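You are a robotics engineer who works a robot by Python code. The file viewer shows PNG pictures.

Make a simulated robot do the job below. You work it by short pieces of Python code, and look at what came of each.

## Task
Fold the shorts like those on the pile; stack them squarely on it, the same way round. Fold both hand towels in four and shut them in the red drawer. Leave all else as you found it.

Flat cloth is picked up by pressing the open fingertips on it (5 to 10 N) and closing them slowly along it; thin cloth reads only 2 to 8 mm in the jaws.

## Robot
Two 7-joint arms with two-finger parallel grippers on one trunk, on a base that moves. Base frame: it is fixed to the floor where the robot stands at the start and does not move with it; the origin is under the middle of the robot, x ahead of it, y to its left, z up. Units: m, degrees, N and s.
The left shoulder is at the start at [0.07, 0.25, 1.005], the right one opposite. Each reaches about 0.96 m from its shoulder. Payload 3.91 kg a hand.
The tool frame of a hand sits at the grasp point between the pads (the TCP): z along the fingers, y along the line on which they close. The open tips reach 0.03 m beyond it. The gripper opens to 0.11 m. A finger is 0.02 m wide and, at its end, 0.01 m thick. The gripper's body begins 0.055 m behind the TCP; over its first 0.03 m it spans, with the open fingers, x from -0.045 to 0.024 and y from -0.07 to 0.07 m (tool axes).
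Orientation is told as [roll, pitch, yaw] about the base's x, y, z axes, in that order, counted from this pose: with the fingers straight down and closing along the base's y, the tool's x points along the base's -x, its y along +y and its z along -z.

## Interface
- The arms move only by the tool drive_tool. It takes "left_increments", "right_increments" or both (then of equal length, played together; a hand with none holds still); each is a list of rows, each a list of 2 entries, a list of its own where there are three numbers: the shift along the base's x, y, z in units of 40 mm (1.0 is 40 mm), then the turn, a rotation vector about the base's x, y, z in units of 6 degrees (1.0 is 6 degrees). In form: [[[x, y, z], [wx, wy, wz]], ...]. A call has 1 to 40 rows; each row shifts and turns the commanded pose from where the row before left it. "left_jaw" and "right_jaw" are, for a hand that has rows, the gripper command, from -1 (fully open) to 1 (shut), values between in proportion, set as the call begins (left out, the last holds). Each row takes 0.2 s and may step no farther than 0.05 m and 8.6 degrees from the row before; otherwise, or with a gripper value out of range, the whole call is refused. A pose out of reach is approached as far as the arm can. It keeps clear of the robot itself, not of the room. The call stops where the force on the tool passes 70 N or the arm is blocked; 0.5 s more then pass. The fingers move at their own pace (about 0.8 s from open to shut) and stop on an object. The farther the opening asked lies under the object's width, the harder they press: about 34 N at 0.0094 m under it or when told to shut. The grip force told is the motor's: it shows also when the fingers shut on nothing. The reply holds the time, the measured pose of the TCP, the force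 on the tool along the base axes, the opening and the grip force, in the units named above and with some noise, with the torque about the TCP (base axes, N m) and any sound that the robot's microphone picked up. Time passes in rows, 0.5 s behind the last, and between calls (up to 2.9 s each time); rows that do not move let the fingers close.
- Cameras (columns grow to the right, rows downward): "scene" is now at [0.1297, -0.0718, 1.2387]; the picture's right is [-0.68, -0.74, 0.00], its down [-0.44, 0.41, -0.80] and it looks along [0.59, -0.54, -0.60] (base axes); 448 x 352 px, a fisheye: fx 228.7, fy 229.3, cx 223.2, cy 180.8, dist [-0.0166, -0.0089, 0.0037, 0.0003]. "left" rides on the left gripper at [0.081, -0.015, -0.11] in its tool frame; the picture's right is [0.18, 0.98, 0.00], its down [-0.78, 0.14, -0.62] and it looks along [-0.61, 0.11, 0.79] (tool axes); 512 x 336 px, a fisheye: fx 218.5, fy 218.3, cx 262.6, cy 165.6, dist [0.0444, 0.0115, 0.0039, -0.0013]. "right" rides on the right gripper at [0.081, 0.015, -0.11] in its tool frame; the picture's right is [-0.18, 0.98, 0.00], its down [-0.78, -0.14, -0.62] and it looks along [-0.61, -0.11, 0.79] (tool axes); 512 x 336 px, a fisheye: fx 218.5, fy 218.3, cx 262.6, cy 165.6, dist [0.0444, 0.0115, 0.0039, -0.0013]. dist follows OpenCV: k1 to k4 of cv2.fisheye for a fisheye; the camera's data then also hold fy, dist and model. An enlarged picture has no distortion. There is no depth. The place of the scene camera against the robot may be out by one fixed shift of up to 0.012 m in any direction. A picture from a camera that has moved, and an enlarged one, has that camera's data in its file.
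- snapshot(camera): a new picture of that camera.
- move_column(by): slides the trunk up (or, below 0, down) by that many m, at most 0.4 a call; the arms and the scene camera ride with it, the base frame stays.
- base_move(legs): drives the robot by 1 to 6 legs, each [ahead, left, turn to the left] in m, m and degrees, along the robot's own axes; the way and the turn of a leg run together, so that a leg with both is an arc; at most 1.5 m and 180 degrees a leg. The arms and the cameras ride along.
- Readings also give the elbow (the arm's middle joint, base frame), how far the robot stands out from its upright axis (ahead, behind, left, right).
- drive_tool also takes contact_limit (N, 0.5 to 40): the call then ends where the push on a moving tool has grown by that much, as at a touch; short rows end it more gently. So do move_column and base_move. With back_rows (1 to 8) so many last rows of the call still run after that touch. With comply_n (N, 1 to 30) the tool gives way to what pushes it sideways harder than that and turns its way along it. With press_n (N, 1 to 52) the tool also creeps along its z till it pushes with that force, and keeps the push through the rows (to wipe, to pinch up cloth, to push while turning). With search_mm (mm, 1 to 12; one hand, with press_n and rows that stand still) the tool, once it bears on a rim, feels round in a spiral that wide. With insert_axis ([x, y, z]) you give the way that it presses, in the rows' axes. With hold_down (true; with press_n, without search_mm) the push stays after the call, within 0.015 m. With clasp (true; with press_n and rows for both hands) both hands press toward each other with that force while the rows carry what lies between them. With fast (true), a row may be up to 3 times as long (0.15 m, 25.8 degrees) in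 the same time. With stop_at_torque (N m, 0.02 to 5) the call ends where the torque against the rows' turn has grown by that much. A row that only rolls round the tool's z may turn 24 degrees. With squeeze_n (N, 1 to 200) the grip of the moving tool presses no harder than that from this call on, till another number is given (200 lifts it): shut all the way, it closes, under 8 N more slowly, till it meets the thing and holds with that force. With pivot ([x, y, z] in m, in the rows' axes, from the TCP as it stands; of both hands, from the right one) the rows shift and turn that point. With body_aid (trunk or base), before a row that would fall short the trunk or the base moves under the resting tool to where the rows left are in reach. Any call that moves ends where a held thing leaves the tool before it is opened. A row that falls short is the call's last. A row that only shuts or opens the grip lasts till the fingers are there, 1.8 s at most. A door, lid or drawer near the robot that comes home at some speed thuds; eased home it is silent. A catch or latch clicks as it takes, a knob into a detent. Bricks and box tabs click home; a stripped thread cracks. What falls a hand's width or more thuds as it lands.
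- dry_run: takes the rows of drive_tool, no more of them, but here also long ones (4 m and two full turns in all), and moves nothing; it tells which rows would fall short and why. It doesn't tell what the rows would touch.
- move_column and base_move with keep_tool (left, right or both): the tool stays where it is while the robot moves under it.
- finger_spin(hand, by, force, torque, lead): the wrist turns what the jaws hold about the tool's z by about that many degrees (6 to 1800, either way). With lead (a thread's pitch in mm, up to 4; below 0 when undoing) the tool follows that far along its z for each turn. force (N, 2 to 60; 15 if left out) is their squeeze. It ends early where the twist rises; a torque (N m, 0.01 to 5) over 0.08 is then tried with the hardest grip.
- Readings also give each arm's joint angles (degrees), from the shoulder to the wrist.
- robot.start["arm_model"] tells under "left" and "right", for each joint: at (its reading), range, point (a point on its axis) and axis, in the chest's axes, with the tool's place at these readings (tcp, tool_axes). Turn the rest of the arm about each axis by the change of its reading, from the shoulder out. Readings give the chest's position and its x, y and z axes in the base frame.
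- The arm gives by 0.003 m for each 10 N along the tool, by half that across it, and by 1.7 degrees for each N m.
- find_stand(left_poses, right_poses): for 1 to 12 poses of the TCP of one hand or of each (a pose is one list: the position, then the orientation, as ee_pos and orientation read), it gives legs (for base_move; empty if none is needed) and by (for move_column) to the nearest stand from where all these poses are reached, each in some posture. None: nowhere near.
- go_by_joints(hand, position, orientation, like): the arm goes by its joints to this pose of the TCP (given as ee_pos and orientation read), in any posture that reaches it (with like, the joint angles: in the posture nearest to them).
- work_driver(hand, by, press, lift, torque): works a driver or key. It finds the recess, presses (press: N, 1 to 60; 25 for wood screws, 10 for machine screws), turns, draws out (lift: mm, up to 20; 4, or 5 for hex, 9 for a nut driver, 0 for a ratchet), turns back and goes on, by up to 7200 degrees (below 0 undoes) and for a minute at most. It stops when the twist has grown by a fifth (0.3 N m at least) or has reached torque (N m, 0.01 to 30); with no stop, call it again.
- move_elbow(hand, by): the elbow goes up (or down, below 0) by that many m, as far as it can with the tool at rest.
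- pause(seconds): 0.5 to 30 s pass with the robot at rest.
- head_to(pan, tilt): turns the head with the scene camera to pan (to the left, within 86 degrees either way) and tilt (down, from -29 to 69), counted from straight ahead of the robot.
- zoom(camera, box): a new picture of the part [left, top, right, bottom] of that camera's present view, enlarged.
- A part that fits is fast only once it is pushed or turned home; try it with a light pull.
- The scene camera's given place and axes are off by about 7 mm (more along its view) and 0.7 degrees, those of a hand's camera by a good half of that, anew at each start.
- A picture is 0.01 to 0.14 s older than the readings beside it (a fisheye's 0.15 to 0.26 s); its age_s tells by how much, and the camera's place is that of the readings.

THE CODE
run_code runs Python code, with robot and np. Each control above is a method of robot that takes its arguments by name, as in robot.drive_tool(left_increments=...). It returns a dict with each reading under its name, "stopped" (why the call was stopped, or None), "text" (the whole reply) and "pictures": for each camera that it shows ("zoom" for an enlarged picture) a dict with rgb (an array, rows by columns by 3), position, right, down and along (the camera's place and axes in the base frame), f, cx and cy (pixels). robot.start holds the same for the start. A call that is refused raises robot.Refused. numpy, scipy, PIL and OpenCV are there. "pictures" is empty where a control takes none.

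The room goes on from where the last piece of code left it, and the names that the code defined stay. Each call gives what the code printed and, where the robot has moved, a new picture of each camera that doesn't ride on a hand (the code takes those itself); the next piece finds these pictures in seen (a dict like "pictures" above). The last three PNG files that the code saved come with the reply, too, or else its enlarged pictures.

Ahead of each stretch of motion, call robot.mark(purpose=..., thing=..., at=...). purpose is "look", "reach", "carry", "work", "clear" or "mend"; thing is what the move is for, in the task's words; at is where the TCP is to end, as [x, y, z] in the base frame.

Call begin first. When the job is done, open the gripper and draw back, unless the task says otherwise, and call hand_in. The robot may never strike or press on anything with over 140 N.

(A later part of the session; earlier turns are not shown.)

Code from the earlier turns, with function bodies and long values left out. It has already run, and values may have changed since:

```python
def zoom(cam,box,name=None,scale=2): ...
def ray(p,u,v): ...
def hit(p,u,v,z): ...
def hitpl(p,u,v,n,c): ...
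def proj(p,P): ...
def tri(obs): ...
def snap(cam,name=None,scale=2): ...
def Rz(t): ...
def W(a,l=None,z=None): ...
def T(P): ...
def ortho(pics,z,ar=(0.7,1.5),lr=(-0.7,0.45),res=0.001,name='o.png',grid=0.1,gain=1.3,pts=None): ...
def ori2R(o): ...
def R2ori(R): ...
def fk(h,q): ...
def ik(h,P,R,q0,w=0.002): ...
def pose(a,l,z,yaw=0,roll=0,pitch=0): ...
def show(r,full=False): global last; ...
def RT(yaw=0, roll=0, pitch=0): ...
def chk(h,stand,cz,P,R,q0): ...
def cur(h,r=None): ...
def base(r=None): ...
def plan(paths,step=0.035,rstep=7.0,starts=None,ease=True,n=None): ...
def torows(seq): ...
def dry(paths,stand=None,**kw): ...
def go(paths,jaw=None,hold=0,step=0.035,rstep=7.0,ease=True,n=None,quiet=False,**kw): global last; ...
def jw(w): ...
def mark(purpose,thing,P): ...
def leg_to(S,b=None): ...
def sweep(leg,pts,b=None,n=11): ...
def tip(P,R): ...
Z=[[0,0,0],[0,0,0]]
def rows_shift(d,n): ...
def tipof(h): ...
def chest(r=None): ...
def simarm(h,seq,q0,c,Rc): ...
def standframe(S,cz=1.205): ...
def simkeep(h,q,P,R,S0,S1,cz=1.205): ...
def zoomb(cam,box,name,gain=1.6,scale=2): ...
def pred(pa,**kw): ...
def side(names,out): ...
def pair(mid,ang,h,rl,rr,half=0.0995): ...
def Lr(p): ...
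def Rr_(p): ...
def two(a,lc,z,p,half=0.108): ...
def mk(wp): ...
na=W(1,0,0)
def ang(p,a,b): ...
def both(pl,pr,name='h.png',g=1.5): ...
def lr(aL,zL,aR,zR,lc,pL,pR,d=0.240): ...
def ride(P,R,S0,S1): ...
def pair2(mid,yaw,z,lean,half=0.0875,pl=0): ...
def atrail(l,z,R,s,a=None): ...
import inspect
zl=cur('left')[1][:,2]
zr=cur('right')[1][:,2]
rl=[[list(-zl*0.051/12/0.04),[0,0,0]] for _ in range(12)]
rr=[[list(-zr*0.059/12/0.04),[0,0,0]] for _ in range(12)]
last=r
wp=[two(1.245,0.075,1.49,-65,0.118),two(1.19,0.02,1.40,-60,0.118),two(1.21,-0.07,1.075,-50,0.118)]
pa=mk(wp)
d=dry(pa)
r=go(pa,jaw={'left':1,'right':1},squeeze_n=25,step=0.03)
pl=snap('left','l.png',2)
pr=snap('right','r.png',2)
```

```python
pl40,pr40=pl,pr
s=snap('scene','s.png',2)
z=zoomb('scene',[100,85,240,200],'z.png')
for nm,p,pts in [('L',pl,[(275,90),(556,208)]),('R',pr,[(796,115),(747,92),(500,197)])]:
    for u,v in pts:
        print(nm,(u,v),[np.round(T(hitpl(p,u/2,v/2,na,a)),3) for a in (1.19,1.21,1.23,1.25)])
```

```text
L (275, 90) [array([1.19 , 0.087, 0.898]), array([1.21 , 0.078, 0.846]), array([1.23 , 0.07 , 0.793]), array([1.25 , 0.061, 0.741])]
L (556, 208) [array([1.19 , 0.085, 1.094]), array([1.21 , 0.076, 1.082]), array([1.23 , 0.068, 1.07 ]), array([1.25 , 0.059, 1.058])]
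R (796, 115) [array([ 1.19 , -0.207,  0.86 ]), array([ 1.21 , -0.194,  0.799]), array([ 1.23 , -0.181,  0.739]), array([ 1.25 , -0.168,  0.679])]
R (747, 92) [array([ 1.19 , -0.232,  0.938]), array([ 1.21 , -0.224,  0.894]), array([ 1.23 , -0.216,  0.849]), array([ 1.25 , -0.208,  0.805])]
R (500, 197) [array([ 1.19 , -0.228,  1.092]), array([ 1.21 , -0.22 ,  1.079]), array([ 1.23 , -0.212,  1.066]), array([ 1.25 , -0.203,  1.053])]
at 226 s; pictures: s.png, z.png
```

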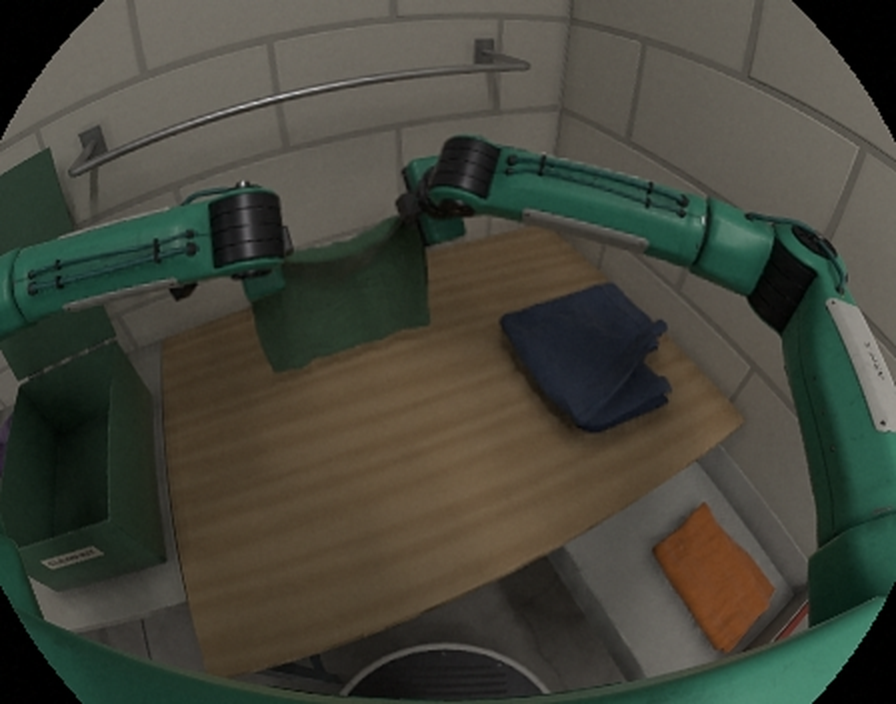

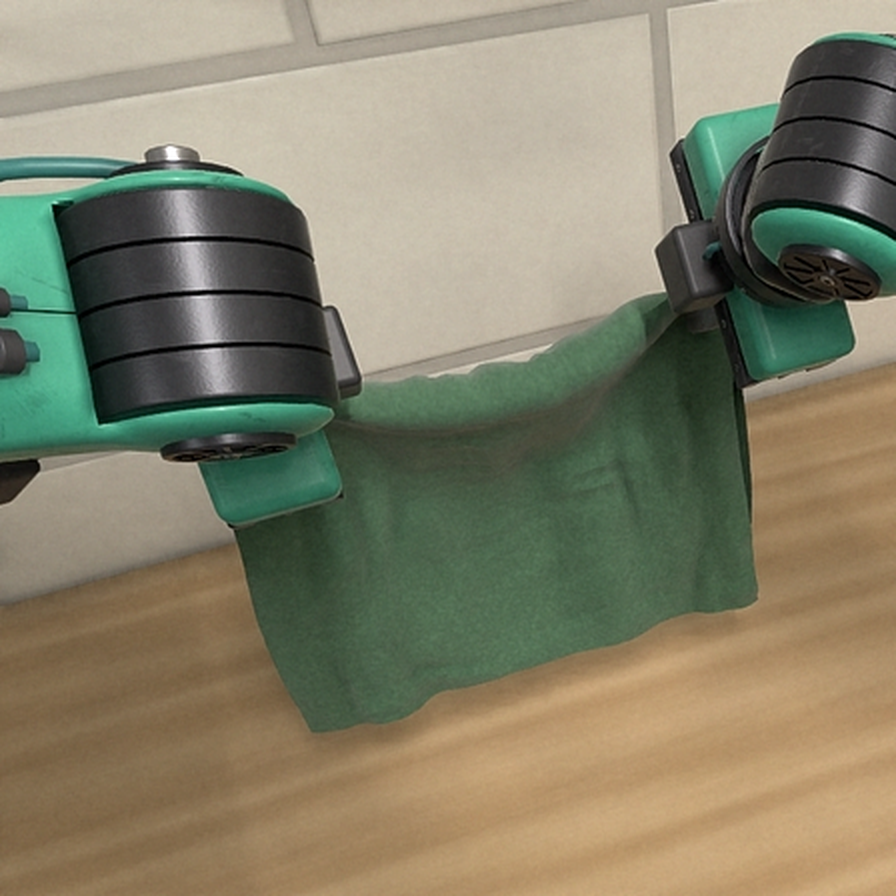

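```python
print(z['rgb'].shape)
k=z['rgb'].shape[1]/896
for o in [[(z,312*k,731*k),(pl,275/2,90/2)],[(z,758*k,598*k),(pr,796/2,115/2)]]:
    P,e=tri(o); print(np.round(T(P),3),e)
# table far edge
for u,v in [(165,345),(545,227)]:
    print(np.round(T(hit(s,u/2,v/2,0.80)),3))
```

```text
(448, 448, 3)
[1.201 0.088 0.86 ] [0.0078, 0.0078]
[ 1.197 -0.201  0.845] [0.0028, 0.0028]
[1.451 0.333 0.8  ]
[ 1.456 -0.642  0.8  ]
at 226 s; pictures: none, as the robot has not moved
```

```python
SC=(0.505,0.04,-46)
mark('work','the green hand towel',(0.895,-0.07,0.84))
wp=[two(1.205,-0.07,1.035,-50,0.119),two(0.915,-0.07,0.816,-42,0.119)]
pa=mk(wp)
d=dry(pa)
print(pred(pa))
if 'every row is in reach' in d['text']:
    r=go(pa,step=0.022)
    pl=snap('left','l.png',2); pr=snap('right','r.png',2)
    z=zoomb('scene',[110,130,290,290],'z.png')
```

```text
dry 14 rows: every row is in reach
left err 0.000 elbow min [1.052 0.269 1.057] max [1.07  0.416 1.255] end [1.054 0.269 1.065] wrist end [0.768 0.049 0.98 ] q [  70.   22. -119.  132.   26. -113.   52.]
right err 0.000 elbow min [ 0.594 -0.504  1.067] max [ 0.757 -0.426  1.213] end [ 0.594 -0.504  1.067] wrist end [ 0.768 -0.189  0.98 ] q [  63.   44. -103.  127.   13.  -64.  -12.]
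None
t 231.1 stopped None
left T [0.8946 0.0483 0.8378] oriT [ 42.2   0.1 -90.4] F [ 0.  -0.4  0.1] w 0.0055 g 20.6 elb [1.044 0.283 1.048] q [66.0, 23.9, -115.9, 132.6, 22.4, -114.6, 48.3]
right T [ 0.894  -0.1891  0.8376] oriT [-42.   -0.1  90.2] F [0.2 0.1 0.2] w 0.007 g 17.2 elb [ 0.592 -0.505  1.066] q [63.1, 43.3, -102.9, 127.0, 12.7, -64.0, -11.8]
base [0.5055 0.1039] -25.8 chest z 1.2079 out [0.5, 0.29, 0.47, 0.58]
["left joints allow a turn about the tool's z of: [260.0, -120.0]", "right joints allow a turn about the tool's z of: [280.0, -200.0]"]
at 231 s; pictures: scene, l.png, r.png, z.png
```

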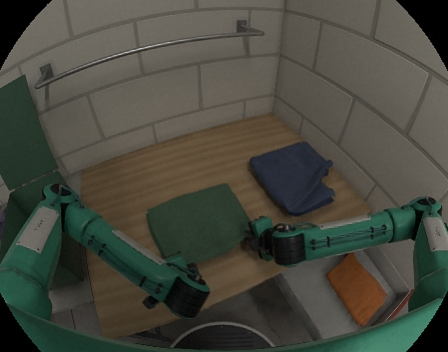

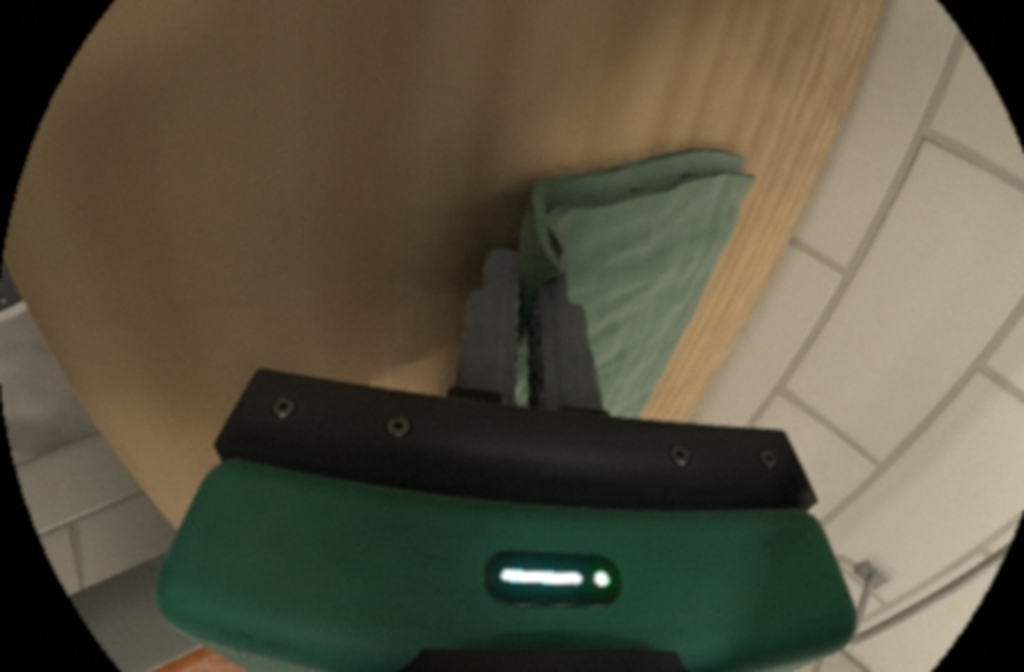

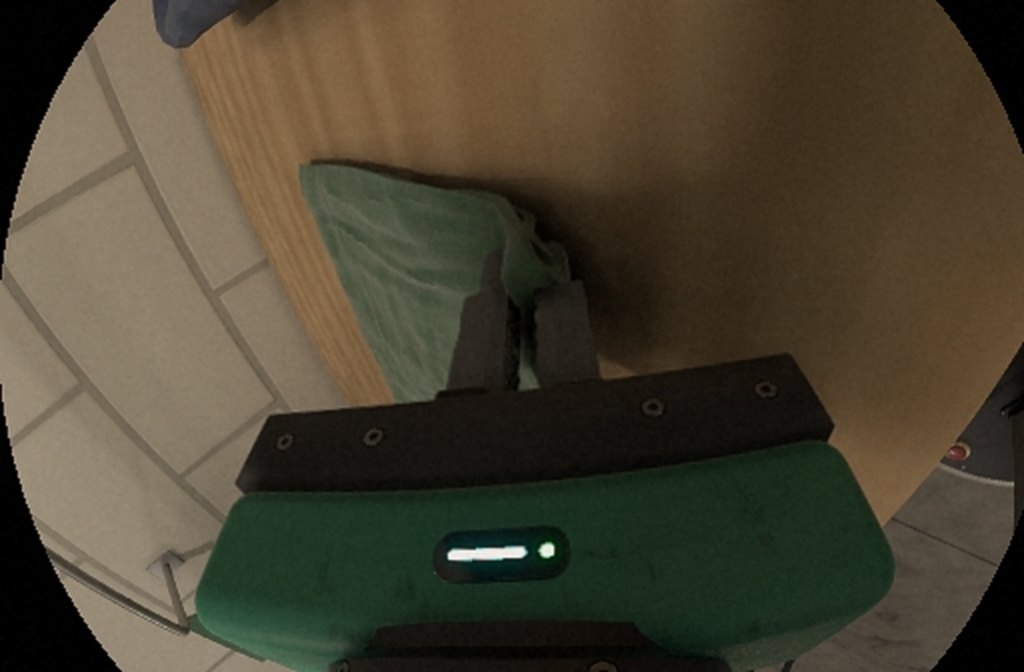

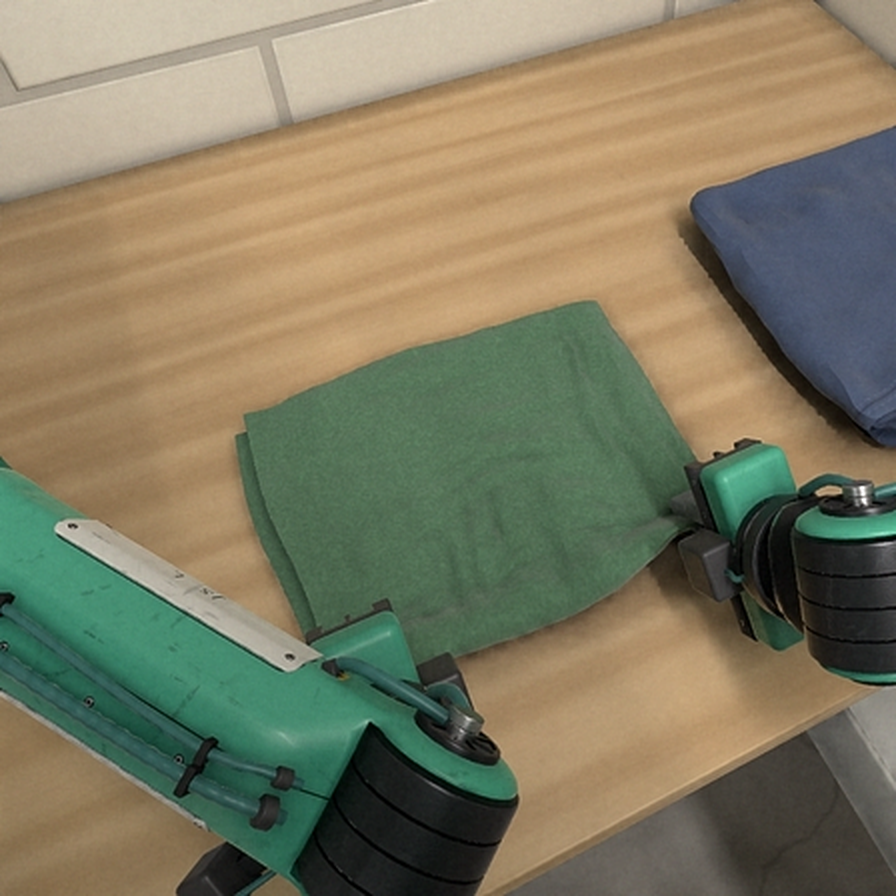

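```python
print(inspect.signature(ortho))
k=0.5
for nm,(u,v),zz in [('top L',(246,413),0.81),('low L',(236,435),0.804),('top R',(597,301),0.81),('mid far',(420,348),0.81),('near mid',(560,622),0.81),('near',(480,647),0.81)]:
    print(nm,np.round(T(hit(z,u*k,v*k,zz)),3))
for nm,p,(u,v),zz in [('L top',pl,(753,177),0.81),('L low',pl,(742,157),0.805),('R top',pr,(301,165),0.81),('R low',pr,(315,161),0.804)]:
    print(nm,np.round(T(hit(p,u/2,v/2,zz)),3))
```

```text
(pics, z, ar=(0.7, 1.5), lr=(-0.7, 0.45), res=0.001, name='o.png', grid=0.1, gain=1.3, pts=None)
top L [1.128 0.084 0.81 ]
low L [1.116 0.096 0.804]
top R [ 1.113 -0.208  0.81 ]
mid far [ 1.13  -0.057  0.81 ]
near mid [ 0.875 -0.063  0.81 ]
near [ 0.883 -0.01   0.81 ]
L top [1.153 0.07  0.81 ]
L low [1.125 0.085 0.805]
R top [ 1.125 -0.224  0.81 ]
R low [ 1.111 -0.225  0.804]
at 231 s; pictures: none, as the robot has not moved
```

```python
import linecache
ks=[k for k in linecache.cache if k.startswith('code')]
ks.sort(key=lambda s:int(s[4:]))
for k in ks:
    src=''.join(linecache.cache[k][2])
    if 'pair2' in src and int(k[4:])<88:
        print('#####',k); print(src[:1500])
```

```text
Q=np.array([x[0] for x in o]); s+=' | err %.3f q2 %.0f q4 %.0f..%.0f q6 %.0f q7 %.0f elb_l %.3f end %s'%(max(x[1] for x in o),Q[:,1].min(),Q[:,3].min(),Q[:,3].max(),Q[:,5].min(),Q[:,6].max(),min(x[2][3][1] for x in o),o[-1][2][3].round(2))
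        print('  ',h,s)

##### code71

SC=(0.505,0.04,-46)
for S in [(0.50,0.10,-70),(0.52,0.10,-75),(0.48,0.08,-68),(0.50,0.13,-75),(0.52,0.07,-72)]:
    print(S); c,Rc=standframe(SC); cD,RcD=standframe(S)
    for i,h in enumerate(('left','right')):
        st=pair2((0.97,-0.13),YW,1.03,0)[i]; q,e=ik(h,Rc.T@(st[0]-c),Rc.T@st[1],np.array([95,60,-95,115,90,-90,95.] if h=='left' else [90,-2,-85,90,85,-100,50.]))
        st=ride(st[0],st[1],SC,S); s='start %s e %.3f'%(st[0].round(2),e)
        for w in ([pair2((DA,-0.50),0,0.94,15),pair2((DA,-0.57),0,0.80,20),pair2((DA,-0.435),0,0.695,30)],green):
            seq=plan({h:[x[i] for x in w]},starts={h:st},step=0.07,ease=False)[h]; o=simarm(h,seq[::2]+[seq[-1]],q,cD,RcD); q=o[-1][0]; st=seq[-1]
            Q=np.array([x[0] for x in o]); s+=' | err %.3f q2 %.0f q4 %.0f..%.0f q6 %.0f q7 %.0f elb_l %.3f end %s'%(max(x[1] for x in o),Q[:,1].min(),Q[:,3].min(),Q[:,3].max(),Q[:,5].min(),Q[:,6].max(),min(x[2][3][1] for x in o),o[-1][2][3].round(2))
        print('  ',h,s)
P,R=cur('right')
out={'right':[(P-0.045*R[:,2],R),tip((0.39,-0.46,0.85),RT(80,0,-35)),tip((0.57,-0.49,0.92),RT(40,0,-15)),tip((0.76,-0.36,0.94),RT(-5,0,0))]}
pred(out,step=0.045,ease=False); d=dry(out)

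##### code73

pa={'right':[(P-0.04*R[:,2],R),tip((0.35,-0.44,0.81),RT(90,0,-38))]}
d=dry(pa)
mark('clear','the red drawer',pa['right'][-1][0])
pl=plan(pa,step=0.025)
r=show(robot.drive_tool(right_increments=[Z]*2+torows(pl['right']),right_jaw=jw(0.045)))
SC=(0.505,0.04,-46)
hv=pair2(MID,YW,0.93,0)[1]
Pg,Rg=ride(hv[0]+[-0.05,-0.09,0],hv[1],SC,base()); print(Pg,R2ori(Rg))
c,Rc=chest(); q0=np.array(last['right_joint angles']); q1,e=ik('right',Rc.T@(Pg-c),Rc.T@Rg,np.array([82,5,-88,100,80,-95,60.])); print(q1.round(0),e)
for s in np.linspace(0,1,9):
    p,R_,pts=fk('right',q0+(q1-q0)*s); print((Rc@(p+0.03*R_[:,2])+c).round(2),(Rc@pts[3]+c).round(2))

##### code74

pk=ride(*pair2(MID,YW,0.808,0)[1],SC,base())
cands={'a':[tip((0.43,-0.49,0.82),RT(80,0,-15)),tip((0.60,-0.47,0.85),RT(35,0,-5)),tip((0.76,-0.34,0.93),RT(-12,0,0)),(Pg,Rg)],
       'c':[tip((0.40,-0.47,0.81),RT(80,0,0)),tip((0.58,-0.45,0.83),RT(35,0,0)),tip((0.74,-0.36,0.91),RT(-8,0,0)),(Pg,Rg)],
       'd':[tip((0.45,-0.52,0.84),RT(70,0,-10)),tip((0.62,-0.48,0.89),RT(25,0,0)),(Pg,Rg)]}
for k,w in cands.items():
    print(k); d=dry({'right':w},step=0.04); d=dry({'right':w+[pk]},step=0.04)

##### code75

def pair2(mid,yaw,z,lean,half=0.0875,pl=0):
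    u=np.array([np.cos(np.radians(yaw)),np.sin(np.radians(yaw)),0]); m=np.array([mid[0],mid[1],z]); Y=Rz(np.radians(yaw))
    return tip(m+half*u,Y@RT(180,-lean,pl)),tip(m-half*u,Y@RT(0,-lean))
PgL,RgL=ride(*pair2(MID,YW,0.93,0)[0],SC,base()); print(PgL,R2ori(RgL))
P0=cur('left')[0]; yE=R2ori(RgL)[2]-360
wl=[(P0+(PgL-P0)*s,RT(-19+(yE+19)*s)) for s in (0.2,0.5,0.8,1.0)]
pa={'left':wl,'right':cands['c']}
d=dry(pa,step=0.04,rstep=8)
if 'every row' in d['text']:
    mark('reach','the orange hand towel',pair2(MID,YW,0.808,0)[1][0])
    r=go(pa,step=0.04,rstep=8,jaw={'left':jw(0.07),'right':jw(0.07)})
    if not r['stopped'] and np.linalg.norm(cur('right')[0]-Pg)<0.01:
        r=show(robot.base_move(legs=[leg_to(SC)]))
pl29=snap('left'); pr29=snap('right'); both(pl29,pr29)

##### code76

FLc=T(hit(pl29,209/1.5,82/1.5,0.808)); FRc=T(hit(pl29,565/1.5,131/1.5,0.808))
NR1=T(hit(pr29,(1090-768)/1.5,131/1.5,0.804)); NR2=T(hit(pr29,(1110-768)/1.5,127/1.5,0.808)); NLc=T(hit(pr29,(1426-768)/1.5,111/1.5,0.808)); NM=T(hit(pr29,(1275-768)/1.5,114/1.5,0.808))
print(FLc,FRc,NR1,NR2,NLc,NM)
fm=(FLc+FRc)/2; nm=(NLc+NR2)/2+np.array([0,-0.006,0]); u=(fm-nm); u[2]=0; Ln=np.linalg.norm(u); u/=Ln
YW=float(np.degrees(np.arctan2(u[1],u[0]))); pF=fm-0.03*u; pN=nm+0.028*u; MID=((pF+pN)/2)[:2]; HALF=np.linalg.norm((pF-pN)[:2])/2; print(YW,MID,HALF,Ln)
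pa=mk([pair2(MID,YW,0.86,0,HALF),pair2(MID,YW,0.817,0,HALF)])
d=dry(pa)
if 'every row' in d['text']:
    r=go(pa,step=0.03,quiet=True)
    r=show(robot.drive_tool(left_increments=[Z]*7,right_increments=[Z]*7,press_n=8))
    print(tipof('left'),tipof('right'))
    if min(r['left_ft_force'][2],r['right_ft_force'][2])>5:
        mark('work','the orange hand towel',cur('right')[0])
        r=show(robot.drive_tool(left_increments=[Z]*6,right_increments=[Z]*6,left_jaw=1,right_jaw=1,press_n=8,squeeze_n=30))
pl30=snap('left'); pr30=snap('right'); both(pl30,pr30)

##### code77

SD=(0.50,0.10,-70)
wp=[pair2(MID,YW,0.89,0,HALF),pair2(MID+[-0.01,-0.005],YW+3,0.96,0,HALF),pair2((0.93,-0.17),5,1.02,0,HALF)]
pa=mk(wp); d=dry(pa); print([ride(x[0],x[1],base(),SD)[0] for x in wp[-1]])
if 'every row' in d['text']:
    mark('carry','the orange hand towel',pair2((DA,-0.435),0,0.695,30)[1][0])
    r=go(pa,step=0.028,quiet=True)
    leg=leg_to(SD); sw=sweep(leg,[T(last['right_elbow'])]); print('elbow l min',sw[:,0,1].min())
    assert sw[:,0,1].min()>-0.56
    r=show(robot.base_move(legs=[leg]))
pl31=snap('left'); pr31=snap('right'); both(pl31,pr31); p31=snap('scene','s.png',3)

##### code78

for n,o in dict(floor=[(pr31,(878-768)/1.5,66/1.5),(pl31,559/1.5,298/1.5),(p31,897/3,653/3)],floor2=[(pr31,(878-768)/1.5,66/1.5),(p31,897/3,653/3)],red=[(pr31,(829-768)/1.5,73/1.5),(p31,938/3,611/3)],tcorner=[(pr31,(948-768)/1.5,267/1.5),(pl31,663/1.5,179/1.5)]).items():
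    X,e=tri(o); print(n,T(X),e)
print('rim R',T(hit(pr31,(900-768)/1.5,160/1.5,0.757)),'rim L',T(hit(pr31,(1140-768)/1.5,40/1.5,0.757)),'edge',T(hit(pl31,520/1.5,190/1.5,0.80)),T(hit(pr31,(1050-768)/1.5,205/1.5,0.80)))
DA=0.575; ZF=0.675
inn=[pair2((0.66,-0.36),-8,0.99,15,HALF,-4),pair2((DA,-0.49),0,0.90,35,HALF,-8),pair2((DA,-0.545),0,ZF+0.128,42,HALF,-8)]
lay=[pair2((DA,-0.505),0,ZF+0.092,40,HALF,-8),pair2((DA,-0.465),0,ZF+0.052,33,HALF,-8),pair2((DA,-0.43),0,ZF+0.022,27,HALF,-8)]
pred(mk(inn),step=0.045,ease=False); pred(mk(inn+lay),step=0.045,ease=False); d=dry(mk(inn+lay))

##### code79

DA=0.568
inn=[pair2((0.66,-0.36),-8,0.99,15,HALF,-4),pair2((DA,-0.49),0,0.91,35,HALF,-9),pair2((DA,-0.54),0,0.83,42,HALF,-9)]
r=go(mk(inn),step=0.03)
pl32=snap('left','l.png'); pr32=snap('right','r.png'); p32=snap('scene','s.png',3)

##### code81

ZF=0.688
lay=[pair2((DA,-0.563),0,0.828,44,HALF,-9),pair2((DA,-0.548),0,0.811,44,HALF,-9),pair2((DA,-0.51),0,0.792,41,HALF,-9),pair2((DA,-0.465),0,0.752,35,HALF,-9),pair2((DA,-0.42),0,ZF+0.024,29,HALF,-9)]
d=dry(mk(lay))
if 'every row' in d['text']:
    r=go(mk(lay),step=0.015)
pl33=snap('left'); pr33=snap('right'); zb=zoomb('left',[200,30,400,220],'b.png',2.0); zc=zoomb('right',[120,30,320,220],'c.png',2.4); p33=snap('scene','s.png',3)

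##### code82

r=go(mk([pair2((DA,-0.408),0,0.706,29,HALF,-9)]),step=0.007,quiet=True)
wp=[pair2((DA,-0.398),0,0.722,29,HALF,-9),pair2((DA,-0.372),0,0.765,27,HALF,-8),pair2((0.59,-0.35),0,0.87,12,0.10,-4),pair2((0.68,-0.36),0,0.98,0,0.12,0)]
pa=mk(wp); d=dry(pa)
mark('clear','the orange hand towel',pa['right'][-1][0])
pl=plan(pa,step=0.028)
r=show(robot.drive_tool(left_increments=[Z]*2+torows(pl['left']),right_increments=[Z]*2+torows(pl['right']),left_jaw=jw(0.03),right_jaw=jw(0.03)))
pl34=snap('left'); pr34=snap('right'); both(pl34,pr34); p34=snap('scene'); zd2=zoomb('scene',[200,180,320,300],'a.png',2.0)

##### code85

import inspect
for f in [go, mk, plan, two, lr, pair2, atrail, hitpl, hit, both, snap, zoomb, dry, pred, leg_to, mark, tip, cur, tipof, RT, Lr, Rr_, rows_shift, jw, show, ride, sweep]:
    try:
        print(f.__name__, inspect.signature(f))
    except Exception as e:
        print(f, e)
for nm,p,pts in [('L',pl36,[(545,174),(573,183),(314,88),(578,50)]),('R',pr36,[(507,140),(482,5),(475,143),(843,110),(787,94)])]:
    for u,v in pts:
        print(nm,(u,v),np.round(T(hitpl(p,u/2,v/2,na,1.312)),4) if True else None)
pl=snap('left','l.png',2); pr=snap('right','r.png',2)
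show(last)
at 231 s; pictures: none, as the robot has not moved
```

```python
chk=pair2((0.915,-0.07),90,0.816,42,0.119); t2=two(0.915,-0.07,0.816,-42,0.119)
print([np.abs(chk[i][0]-t2[i][0]).max() for i in (0,1)],[np.abs(chk[i][1]-t2[i][1]).max() for i in (0,1)])
rel=[pair2((0.888,-0.07),90,0.848,42,0.119)]
sw_=[pair2((0.905,-0.07),70,0.90,28,0.112),pair2((0.96,-0.07),35,0.93,12,0.10),pair2((1.005,-0.07),0,0.925,0,0.093)]
dn=[pair2((1.005,-0.07),0,0.808,0,0.093)]
up=[pair2((1.005,-0.07),0,0.89,0,0.093),pair2((0.99,-0.075),10,0.98,0,0.093),pair2((0.96,-0.08),25,1.05,0,0.093)]
for w in (rel+sw_,rel+sw_+dn,rel+sw_+dn+up):
    d=dry(mk(w),step=0.04); pred(mk(w),step=0.04,ease=False)
```

```text
[np.float64(0.0), np.float64(0.0)] [np.float64(3.345026301996993e-16), np.float64(1.2102895710258303e-16)]
dry 18 rows: every row is in reach
left err 0.000 elbow min [1.051 0.206 1.062] max [1.079 0.375 1.276] end [1.075 0.281 1.261] wrist end [ 1.098 -0.07   1.145] q [  99.   26. -113.   93.   98.  -71.  -91.]
right err 0.000 elbow min [ 0.579 -0.514  1.03 ] max [ 0.742 -0.378  1.094] end [ 0.742 -0.378  1.03 ] wrist end [ 0.912 -0.07   1.145] q [  62.   15.  -71.  113.   68. -109.   64.]
dry 21 rows: every row is in reach
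left err 0.000 elbow min [1.051 0.208 1.062] max [1.079 0.376 1.274] end [1.077 0.26  1.195] wrist end [ 1.098 -0.07   1.028] q [  89.   23. -117.   87.   91.  -63.  -90.]
right err 0.000 elbow min [ 0.58  -0.514  0.984] max [ 0.744 -0.376  1.094] end [ 0.708 -0.376  0.984] wrist end [ 0.912 -0.07   1.028] q [ 54.  17. -79. 107.  57. -99.  59.]
dry 30 rows: every row is in reach
left err 0.000 elbow min [1.051 0.208 1.062] max [1.079 0.376 1.336] end [1.057 0.324 1.336] wrist end [ 1.044 -0.041  1.27 ] q [ 112.   30. -109.  105.  107.  -79.  -60.]
right err 0.000 elbow min [ 0.58  -0.514  0.985] max [ 0.744 -0.376  1.126] end [ 0.738 -0.432  1.126] wrist end [ 0.876 -0.119  1.27 ] q [  76.   22.  -65.  120.   88. -113.   45.]
at 231 s; pictures: scene
```

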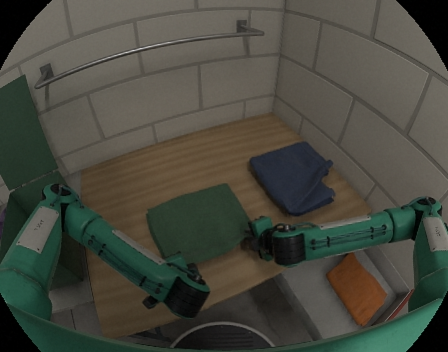

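```python
SD=(0.50,0.10,-70); DA=0.568; HF=0.093
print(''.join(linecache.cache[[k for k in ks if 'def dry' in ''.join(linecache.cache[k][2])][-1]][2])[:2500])
st=[ride(x[0],x[1],base(),SD) for x in up[-1]]; print([x[0].round(3) for x in st])
layg=[pair2((0.63,-0.27),-6,0.97,-12,HF,-5),pair2((DA,-0.22),0,0.885,-30,HF,-9),pair2((DA,-0.31),0,0.80,-36,HF,-9),pair2((DA,-0.365),0,0.745,-33,HF,-9),pair2((DA,-0.39),0,0.712,-29,HF,-9)]
cD,RcD=standframe(SD)
for i,h in enumerate(('left','right')):
    q=np.array([112,30,-109,105,107,-79,-60.] if h=='left' else [76,22,-65,120,88,-113,45.])
    seq=plan({h:[x[i] for x in layg]},starts={h:st[i]},step=0.04,ease=False)[h]; o=simarm(h,seq,q,cD,RcD)
    for x in o[::2]+[o[-1]]: print(h,x[0].round(0),round(x[1],3),x[2][3].round(2))
print([(j['range']) for j in robot.start['arm_model']['left']['joints']] if 'joints' in robot.start['arm_model']['left'] else robot.start['arm_model']['left'].keys())
```

```text
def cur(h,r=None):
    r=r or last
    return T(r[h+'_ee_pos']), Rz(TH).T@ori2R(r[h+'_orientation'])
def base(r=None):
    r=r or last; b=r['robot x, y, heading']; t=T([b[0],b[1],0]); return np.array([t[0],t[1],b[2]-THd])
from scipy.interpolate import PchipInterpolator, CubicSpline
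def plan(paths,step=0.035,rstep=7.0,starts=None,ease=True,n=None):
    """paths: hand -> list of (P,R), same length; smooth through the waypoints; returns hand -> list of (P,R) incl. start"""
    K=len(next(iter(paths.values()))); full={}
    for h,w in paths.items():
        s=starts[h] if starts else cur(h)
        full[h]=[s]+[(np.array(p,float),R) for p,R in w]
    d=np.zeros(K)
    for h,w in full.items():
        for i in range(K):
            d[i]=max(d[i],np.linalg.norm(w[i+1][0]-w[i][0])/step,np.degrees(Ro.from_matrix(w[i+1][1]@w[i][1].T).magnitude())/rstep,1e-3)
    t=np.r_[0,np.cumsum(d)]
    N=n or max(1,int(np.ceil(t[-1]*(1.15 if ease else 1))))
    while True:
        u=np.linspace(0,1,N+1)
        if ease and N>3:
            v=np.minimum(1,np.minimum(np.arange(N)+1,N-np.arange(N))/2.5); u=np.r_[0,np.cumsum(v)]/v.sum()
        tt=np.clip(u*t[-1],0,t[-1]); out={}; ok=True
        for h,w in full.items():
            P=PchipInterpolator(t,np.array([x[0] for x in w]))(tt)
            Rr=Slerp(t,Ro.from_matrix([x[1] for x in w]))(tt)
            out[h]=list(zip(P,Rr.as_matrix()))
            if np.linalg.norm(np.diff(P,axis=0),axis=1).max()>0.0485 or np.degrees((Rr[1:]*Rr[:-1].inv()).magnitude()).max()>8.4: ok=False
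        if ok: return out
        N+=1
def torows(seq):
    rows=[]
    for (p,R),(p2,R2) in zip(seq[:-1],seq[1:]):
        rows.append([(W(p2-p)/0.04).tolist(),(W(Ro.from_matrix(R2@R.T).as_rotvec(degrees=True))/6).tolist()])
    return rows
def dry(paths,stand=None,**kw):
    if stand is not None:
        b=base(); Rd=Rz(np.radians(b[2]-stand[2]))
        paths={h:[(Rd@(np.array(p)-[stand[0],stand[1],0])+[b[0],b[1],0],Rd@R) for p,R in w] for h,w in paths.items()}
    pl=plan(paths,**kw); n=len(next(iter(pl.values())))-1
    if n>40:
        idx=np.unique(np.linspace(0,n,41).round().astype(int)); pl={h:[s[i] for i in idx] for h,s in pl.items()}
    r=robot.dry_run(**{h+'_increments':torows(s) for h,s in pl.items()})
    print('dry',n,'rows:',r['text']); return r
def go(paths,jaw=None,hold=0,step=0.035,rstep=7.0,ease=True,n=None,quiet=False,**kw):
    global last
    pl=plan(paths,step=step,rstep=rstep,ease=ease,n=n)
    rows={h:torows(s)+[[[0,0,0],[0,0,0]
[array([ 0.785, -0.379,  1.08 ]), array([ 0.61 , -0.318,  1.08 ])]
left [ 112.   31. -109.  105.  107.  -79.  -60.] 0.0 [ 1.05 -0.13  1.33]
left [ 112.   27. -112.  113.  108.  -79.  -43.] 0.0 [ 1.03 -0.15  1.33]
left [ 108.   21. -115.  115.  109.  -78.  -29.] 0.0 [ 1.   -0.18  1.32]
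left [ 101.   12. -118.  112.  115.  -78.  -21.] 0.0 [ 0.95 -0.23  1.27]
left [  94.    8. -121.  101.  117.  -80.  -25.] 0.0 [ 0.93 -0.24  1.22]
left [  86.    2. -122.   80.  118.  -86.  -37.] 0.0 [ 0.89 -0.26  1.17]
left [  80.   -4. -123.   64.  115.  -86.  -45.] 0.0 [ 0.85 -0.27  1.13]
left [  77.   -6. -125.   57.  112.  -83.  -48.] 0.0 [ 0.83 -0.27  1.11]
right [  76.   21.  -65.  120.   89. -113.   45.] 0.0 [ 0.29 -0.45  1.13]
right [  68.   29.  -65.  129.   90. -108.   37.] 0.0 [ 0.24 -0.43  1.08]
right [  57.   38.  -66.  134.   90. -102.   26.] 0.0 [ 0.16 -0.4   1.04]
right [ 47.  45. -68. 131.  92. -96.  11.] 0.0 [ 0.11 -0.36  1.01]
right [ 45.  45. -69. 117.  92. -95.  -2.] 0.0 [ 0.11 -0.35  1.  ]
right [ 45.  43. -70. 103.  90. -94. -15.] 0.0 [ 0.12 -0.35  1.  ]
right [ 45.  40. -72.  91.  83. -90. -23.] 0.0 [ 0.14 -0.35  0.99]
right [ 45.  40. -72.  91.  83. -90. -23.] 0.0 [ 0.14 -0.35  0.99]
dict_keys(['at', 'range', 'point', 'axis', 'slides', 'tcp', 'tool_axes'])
at 231 s; pictures: none, as the robot has not moved
```

```python
print(robot.start['arm_model']['left']['range'])
pa=mk(rel)
mark('clear','the green hand towel',pa['right'][-1][0])
pl_=plan(pa,step=0.016,ease=False)
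r=show(robot.drive_tool(left_increments=[Z]*2+torows(pl_['left']),right_increments=[Z]*2+torows(pl_['right']),left_jaw=jw(0.03),right_jaw=jw(0.03)))
pa=mk(sw_)
d=dry(pa,step=0.035,rstep=8)
if 'every row' in d['text'] and not r['stopped']:
    mark('reach','the green hand towel',dn[0][1][0])
    r=go(pa,step=0.035,rstep=8,jaw={'left':jw(0.07),'right':jw(0.07)})
pl=snap('left','l.png',2); pr=snap('right','r.png',2)
z=zoomb('scene',[110,130,290,290],'z.png')
```

```text
[[-66.0, 170.0], [-23.0, 147.0], [-147.0, 147.0], [2.0, 144.0], [-164.0, 164.0], [-115.0, 115.0], [-172.0, 172.0]]
t 232.8 stopped None
left T [0.8688 0.0496 0.8709] oriT [ 41.9   0.3 -89.9] F [ 0.1 -0.2  0.1] w 0.0304 g 0.1 elb [1.057 0.219 1.105] q [76.3, 15.9, -121.6, 137.1, 35.9, -115.5, 62.4]
right T [ 0.8674 -0.1891  0.8698] oriT [-42.1   0.2  89.9] F [-0.   0.3  0. ] w 0.03 g 0.1 elb [ 0.579 -0.514  1.079] q [64.8, 46.1, -102.3, 133.8, 14.0, -68.4, -11.6]
base [0.5055 0.1039] -25.7 chest z 1.2068 out [0.53, 0.29, 0.43, 0.6]
["left joints allow a turn about the tool's z of: [270.0, -110.0]", "right joints allow a turn about the tool's z of: [280.0, -200.0]"]
dry 15 rows: every row is in reach
t 236.9 stopped None
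left T [ 1.0982 -0.0699  0.9541] oriT [   0.2   -0.2 -179.7] F [-0.1 -0.1  0.2] w 0.0706 g 0.0 elb [1.072 0.281 1.27 ] q [101.1, 25.5, -114.6, 93.4, 99.4, -69.7, -90.1]
right T [ 0.9124 -0.0708  0.9555] oriT [0.1 0.  0.3] F [-0.3  0.3  0.3] w 0.0702 g 0.0 elb [ 0.757 -0.405  1.109] q [75.0, 17.2, -84.2, 113.1, 77.1, -96.7, 68.5]
base [0.5056 0.1038] -25.8 chest z 1.2071 out [0.7, 0.29, 0.49, 0.41]
["left joints allow a turn about the tool's z of: [80.0, -270.0]", "right joints allow a turn about the tool's z of: [110.0, -240.0]"]
at 237 s; pictures: scene, l.png, r.png, z.png
```

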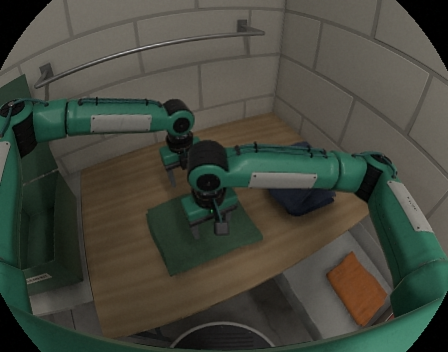

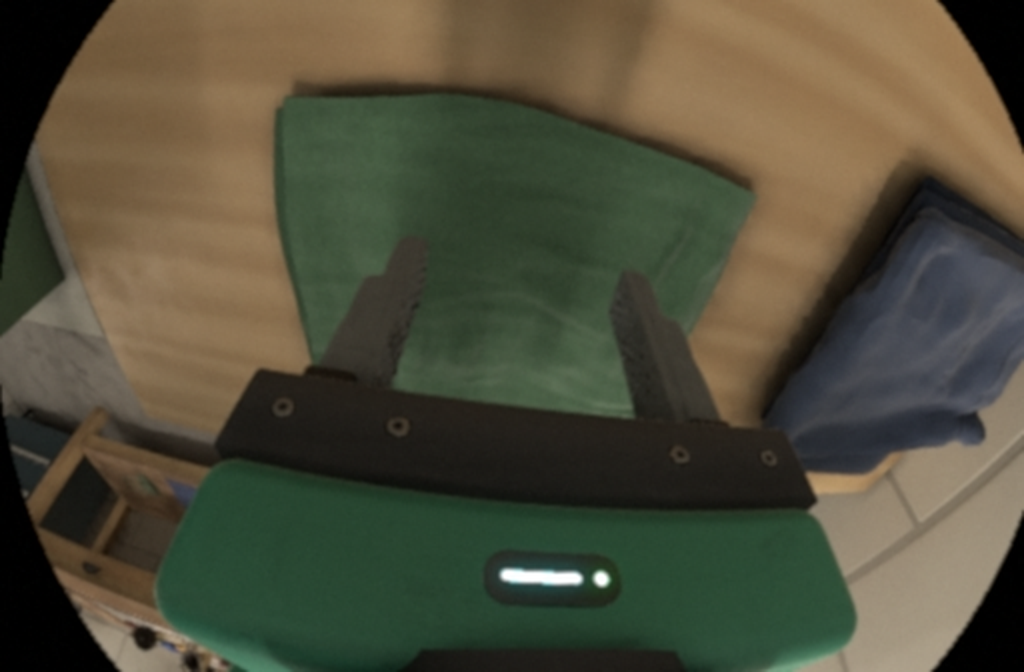

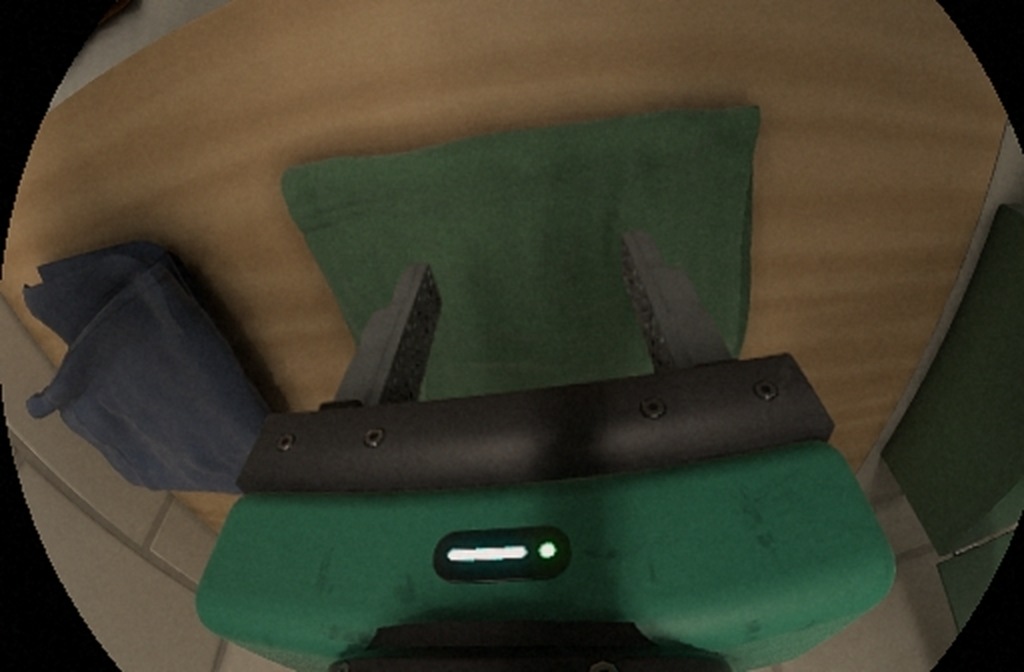

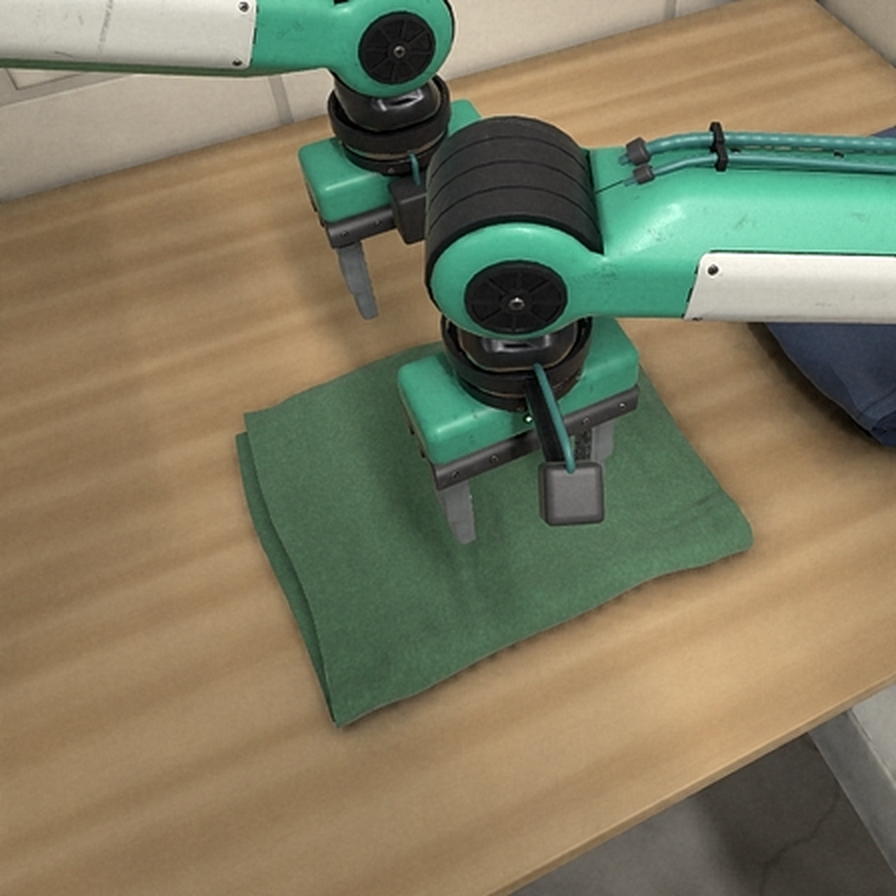

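```python
H=lambda p,u,v,zz=0.808: T(hit(p,u/2,v/2,zz))
FLt=H(pl,288,97); FLl=H(pl,277,109,0.804); FRc=H(pl,756,192); FM=H(pl,530,108); FM2=H(pl,480,97)
NR=H(pr,281,176); NL=H(pr,760,106); NM=H(pr,510,131)
print('far',FLt.round(3),FLl.round(3),FRc.round(3),FM.round(3),FM2.round(3)); print('near',NR.round(3),NL.round(3),NM.round(3))
print('sides',H(pl,290,275,0.804).round(3),H(pl,300,275).round(3),H(pl,715,285).round(3),H(pr,751,280,0.804).round(3),H(pr,742,280).round(3),H(pr,330,290).round(3))
```

```text
far [1.129 0.079 0.808] [1.12  0.089 0.804] [ 1.122 -0.221  0.808] [ 1.138 -0.066  0.808] [ 1.139 -0.037  0.808]
near [ 0.876 -0.226  0.808] [0.884 0.078 0.808] [ 0.883 -0.075  0.808]
sides [0.997 0.09  0.804] [1.001 0.079 0.808] [ 1.047 -0.222  0.808] [1.014 0.084 0.804] [1.01  0.074 0.808] [ 0.966 -0.227  0.808]
at 237 s; pictures: none, as the robot has not moved
```

```python
pF=np.array([1.102,-0.064]); pN=np.array([0.913,-0.069]); u=pF-pN; HALF=np.linalg.norm(u)/2; YW=float(np.degrees(np.arctan2(u[1],u[0]))); MID=(pF+pN)/2; print(YW,MID,HALF)
pa=mk([pair2(MID,YW,0.86,0,HALF),pair2(MID,YW,0.817,0,HALF)])
d=dry(pa)
if 'every row' in d['text']:
    r=go(pa,step=0.03,quiet=True)
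    r=show(robot.drive_tool(left_increments=[Z]*7,right_increments=[Z]*7,press_n=8))
    print(tipof('left'),tipof('right'))
    if min(r['left_ft_force'][2],r['right_ft_force'][2])>5:
        mark('work','the green hand towel',cur('right')[0])
        r=show(robot.drive_tool(left_increments=[Z]*6,right_increments=[Z]*6,left_jaw=1,right_jaw=1,press_n=8,squeeze_n=30))
pl=snap('left','l.png',2); pr=snap('right','r.png',2)
```

```text
1.515407900022128 [ 1.0075 -0.0665] 0.09453306299914335
dry 4 rows: every row is in reach
t 240.0 stopped None
left T [ 1.1022 -0.0641  0.8392] oriT [  -0.1    0.3 -178.5] F [0.1 1.2 7.7] w 0.0702 g 0.1 elb [1.076 0.263 1.206] q [91.2, 23.1, -118.9, 88.1, 91.7, -61.6, -88.6]
right T [ 0.9132 -0.0681  0.8407] oriT [-0.2 -0.2  1.3] F [-1.6 -0.7  7.8] w 0.0702 g 0.6 elb [ 0.74  -0.395  1.052] q [66.3, 17.0, -92.1, 107.2, 65.2, -88.3, 64.3]
base [0.5056 0.1039] -25.8 chest z 1.2082 out [0.7, 0.29, 0.48, 0.4]
["left joints allow a turn about the tool's z of: [80.0, -260.0]", "right joints allow a turn about the tool's z of: [130.0, -240.0]"]
[ 1.1024 -0.0641  0.8092] [ 0.9133 -0.0682  0.8107]
t 243.0 stopped None
left T [ 1.1018 -0.0654  0.8392] oriT [  -0.2    0.  -178.6] F [-0.8 -1.3  8. ] w 0.0101 g 29.6 elb [1.075 0.262 1.205] q [91.0, 22.9, -118.6, 87.7, 92.0, -62.0, -89.0]
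right T [ 0.9139 -0.0688  0.8411] oriT [0.1 0.  1.2] F [0.3 0.9 8.3] w 0.0101 g 24.3 elb [ 0.738 -0.395  1.052] q [66.3, 17.1, -91.9, 107.1, 65.6, -88.3, 64.0]
base [0.5056 0.1039] -25.8 chest z 1.2081 out [0.7, 0.29, 0.48, 0.4]
["left joints allow a turn about the tool's z of: [80.0, -260.0]", "right joints allow a turn about the tool's z of: [130.0, -240.0]"]
at 243 s; pictures: scene, l.png, r.png
```

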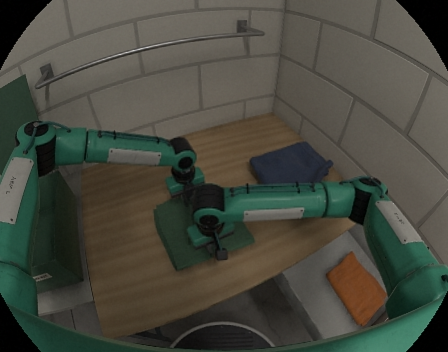

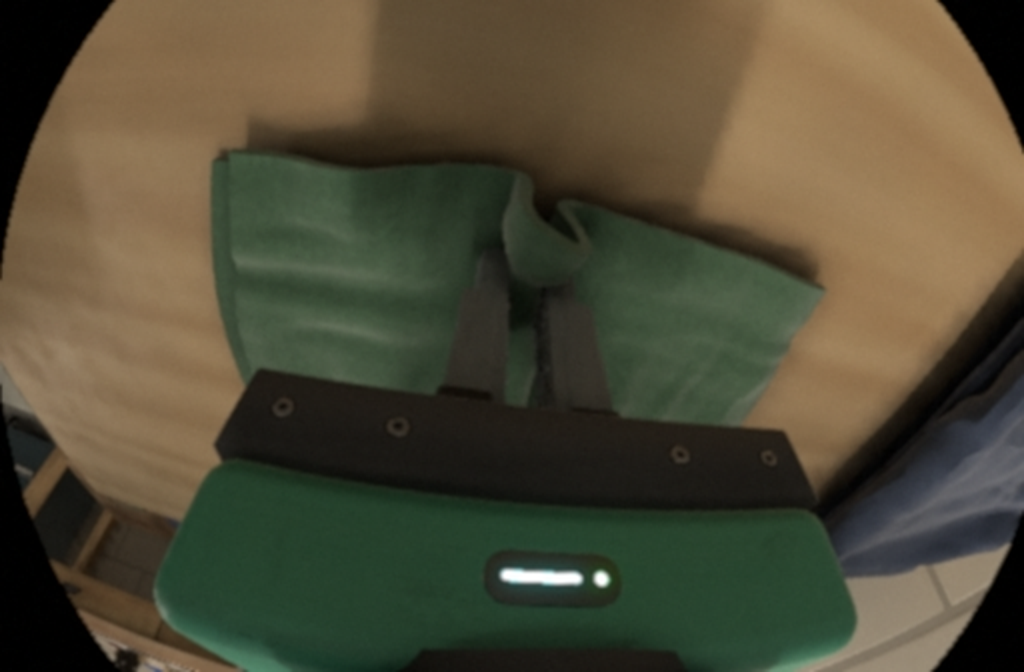

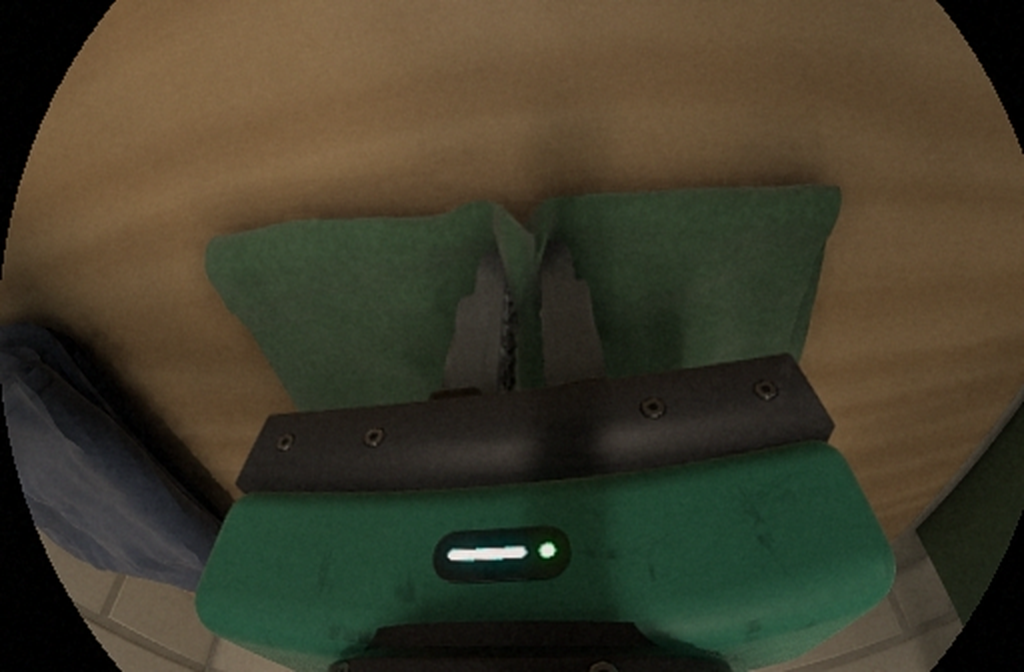

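```python
wp=[pair2(MID,YW,0.89,0,HALF),pair2((0.99,-0.075),11,0.98,0,HALF),pair2((0.96,-0.08),25,1.05,0,HALF)]
pa=mk(wp); d=dry(pa)
if 'every row' in d['text']:
    mark('carry','the green hand towel',pair2((DA,-0.39),0,0.712,-29,HALF)[1][0])
    r=go(pa,step=0.028)
    leg=leg_to(SD); sw=sweep(leg,[T(last['right_elbow'])]); print(leg,'elbow l min',sw[:,0,1].min())
    assert sw[:,0,1].min()>-0.56 and min(last['left_gripper_width'] if 'left_gripper_width' in last else 0.01,0.01)>0.004
    r=show(robot.base_move(legs=[leg]))
pl=snap('left','l.png',2); pr=snap('right','r.png',2); s=snap('scene','s.png',2)
```

```text
dry 9 rows: every row is in reach
t 246.4 stopped None
left T [ 1.0456 -0.0389  1.0762] oriT [   0.1   -0.1 -154.8] F [-0.7 -0.2 -0.4] w 0.0097 g 28.5 elb [1.051 0.327 1.341] q [114.2, 30.7, -110.4, 105.5, 108.2, -77.6, -60.1]
right T [ 0.8736 -0.1191  1.0762] oriT [-0.1  0.  25.1] F [ 0.5  0.4 -0.1] w 0.0086 g 34.1 elb [ 0.726 -0.454  1.207] q [90.1, 25.7, -79.1, 121.1, 95.5, -99.4, 45.1]
base [0.5056 0.1039] -25.8 chest z 1.2019 out [0.61, 0.29, 0.52, 0.47]
["left joints allow a turn about the tool's z of: [110.0, -250.0]", "right joints allow a turn about the tool's z of: [130.0, -210.0]"]
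[-0.0008800638842147209, -0.0069427132117910436, -44.199999999999996] elbow l min -0.4982166298395518
t 248.7 stopped None
left T [ 0.7919 -0.3771  1.0765] oriT [  0.   -0.1 161.6] F [-0.6 -0.   0.1] w 0.0097 g 27.6 elb [ 1.05  -0.117  1.341] q [114.3, 30.7, -110.4, 105.5, 108.2, -77.6, -59.9]
right T [ 0.6125 -0.3163  1.0765] oriT [  0.    0.  -18.4] F [ 0.4  0.1 -0.1] w 0.0086 g 33.7 elb [ 0.276 -0.455  1.206] q [90.1, 25.8, -79.1, 121.1, 95.5, -99.4, 44.8]
base [0.4997 0.1004] -69.4 chest z 1.2015 out [0.61, 0.29, 0.52, 0.48]
at 249 s; pictures: scene, l.png, r.png, s.png
```

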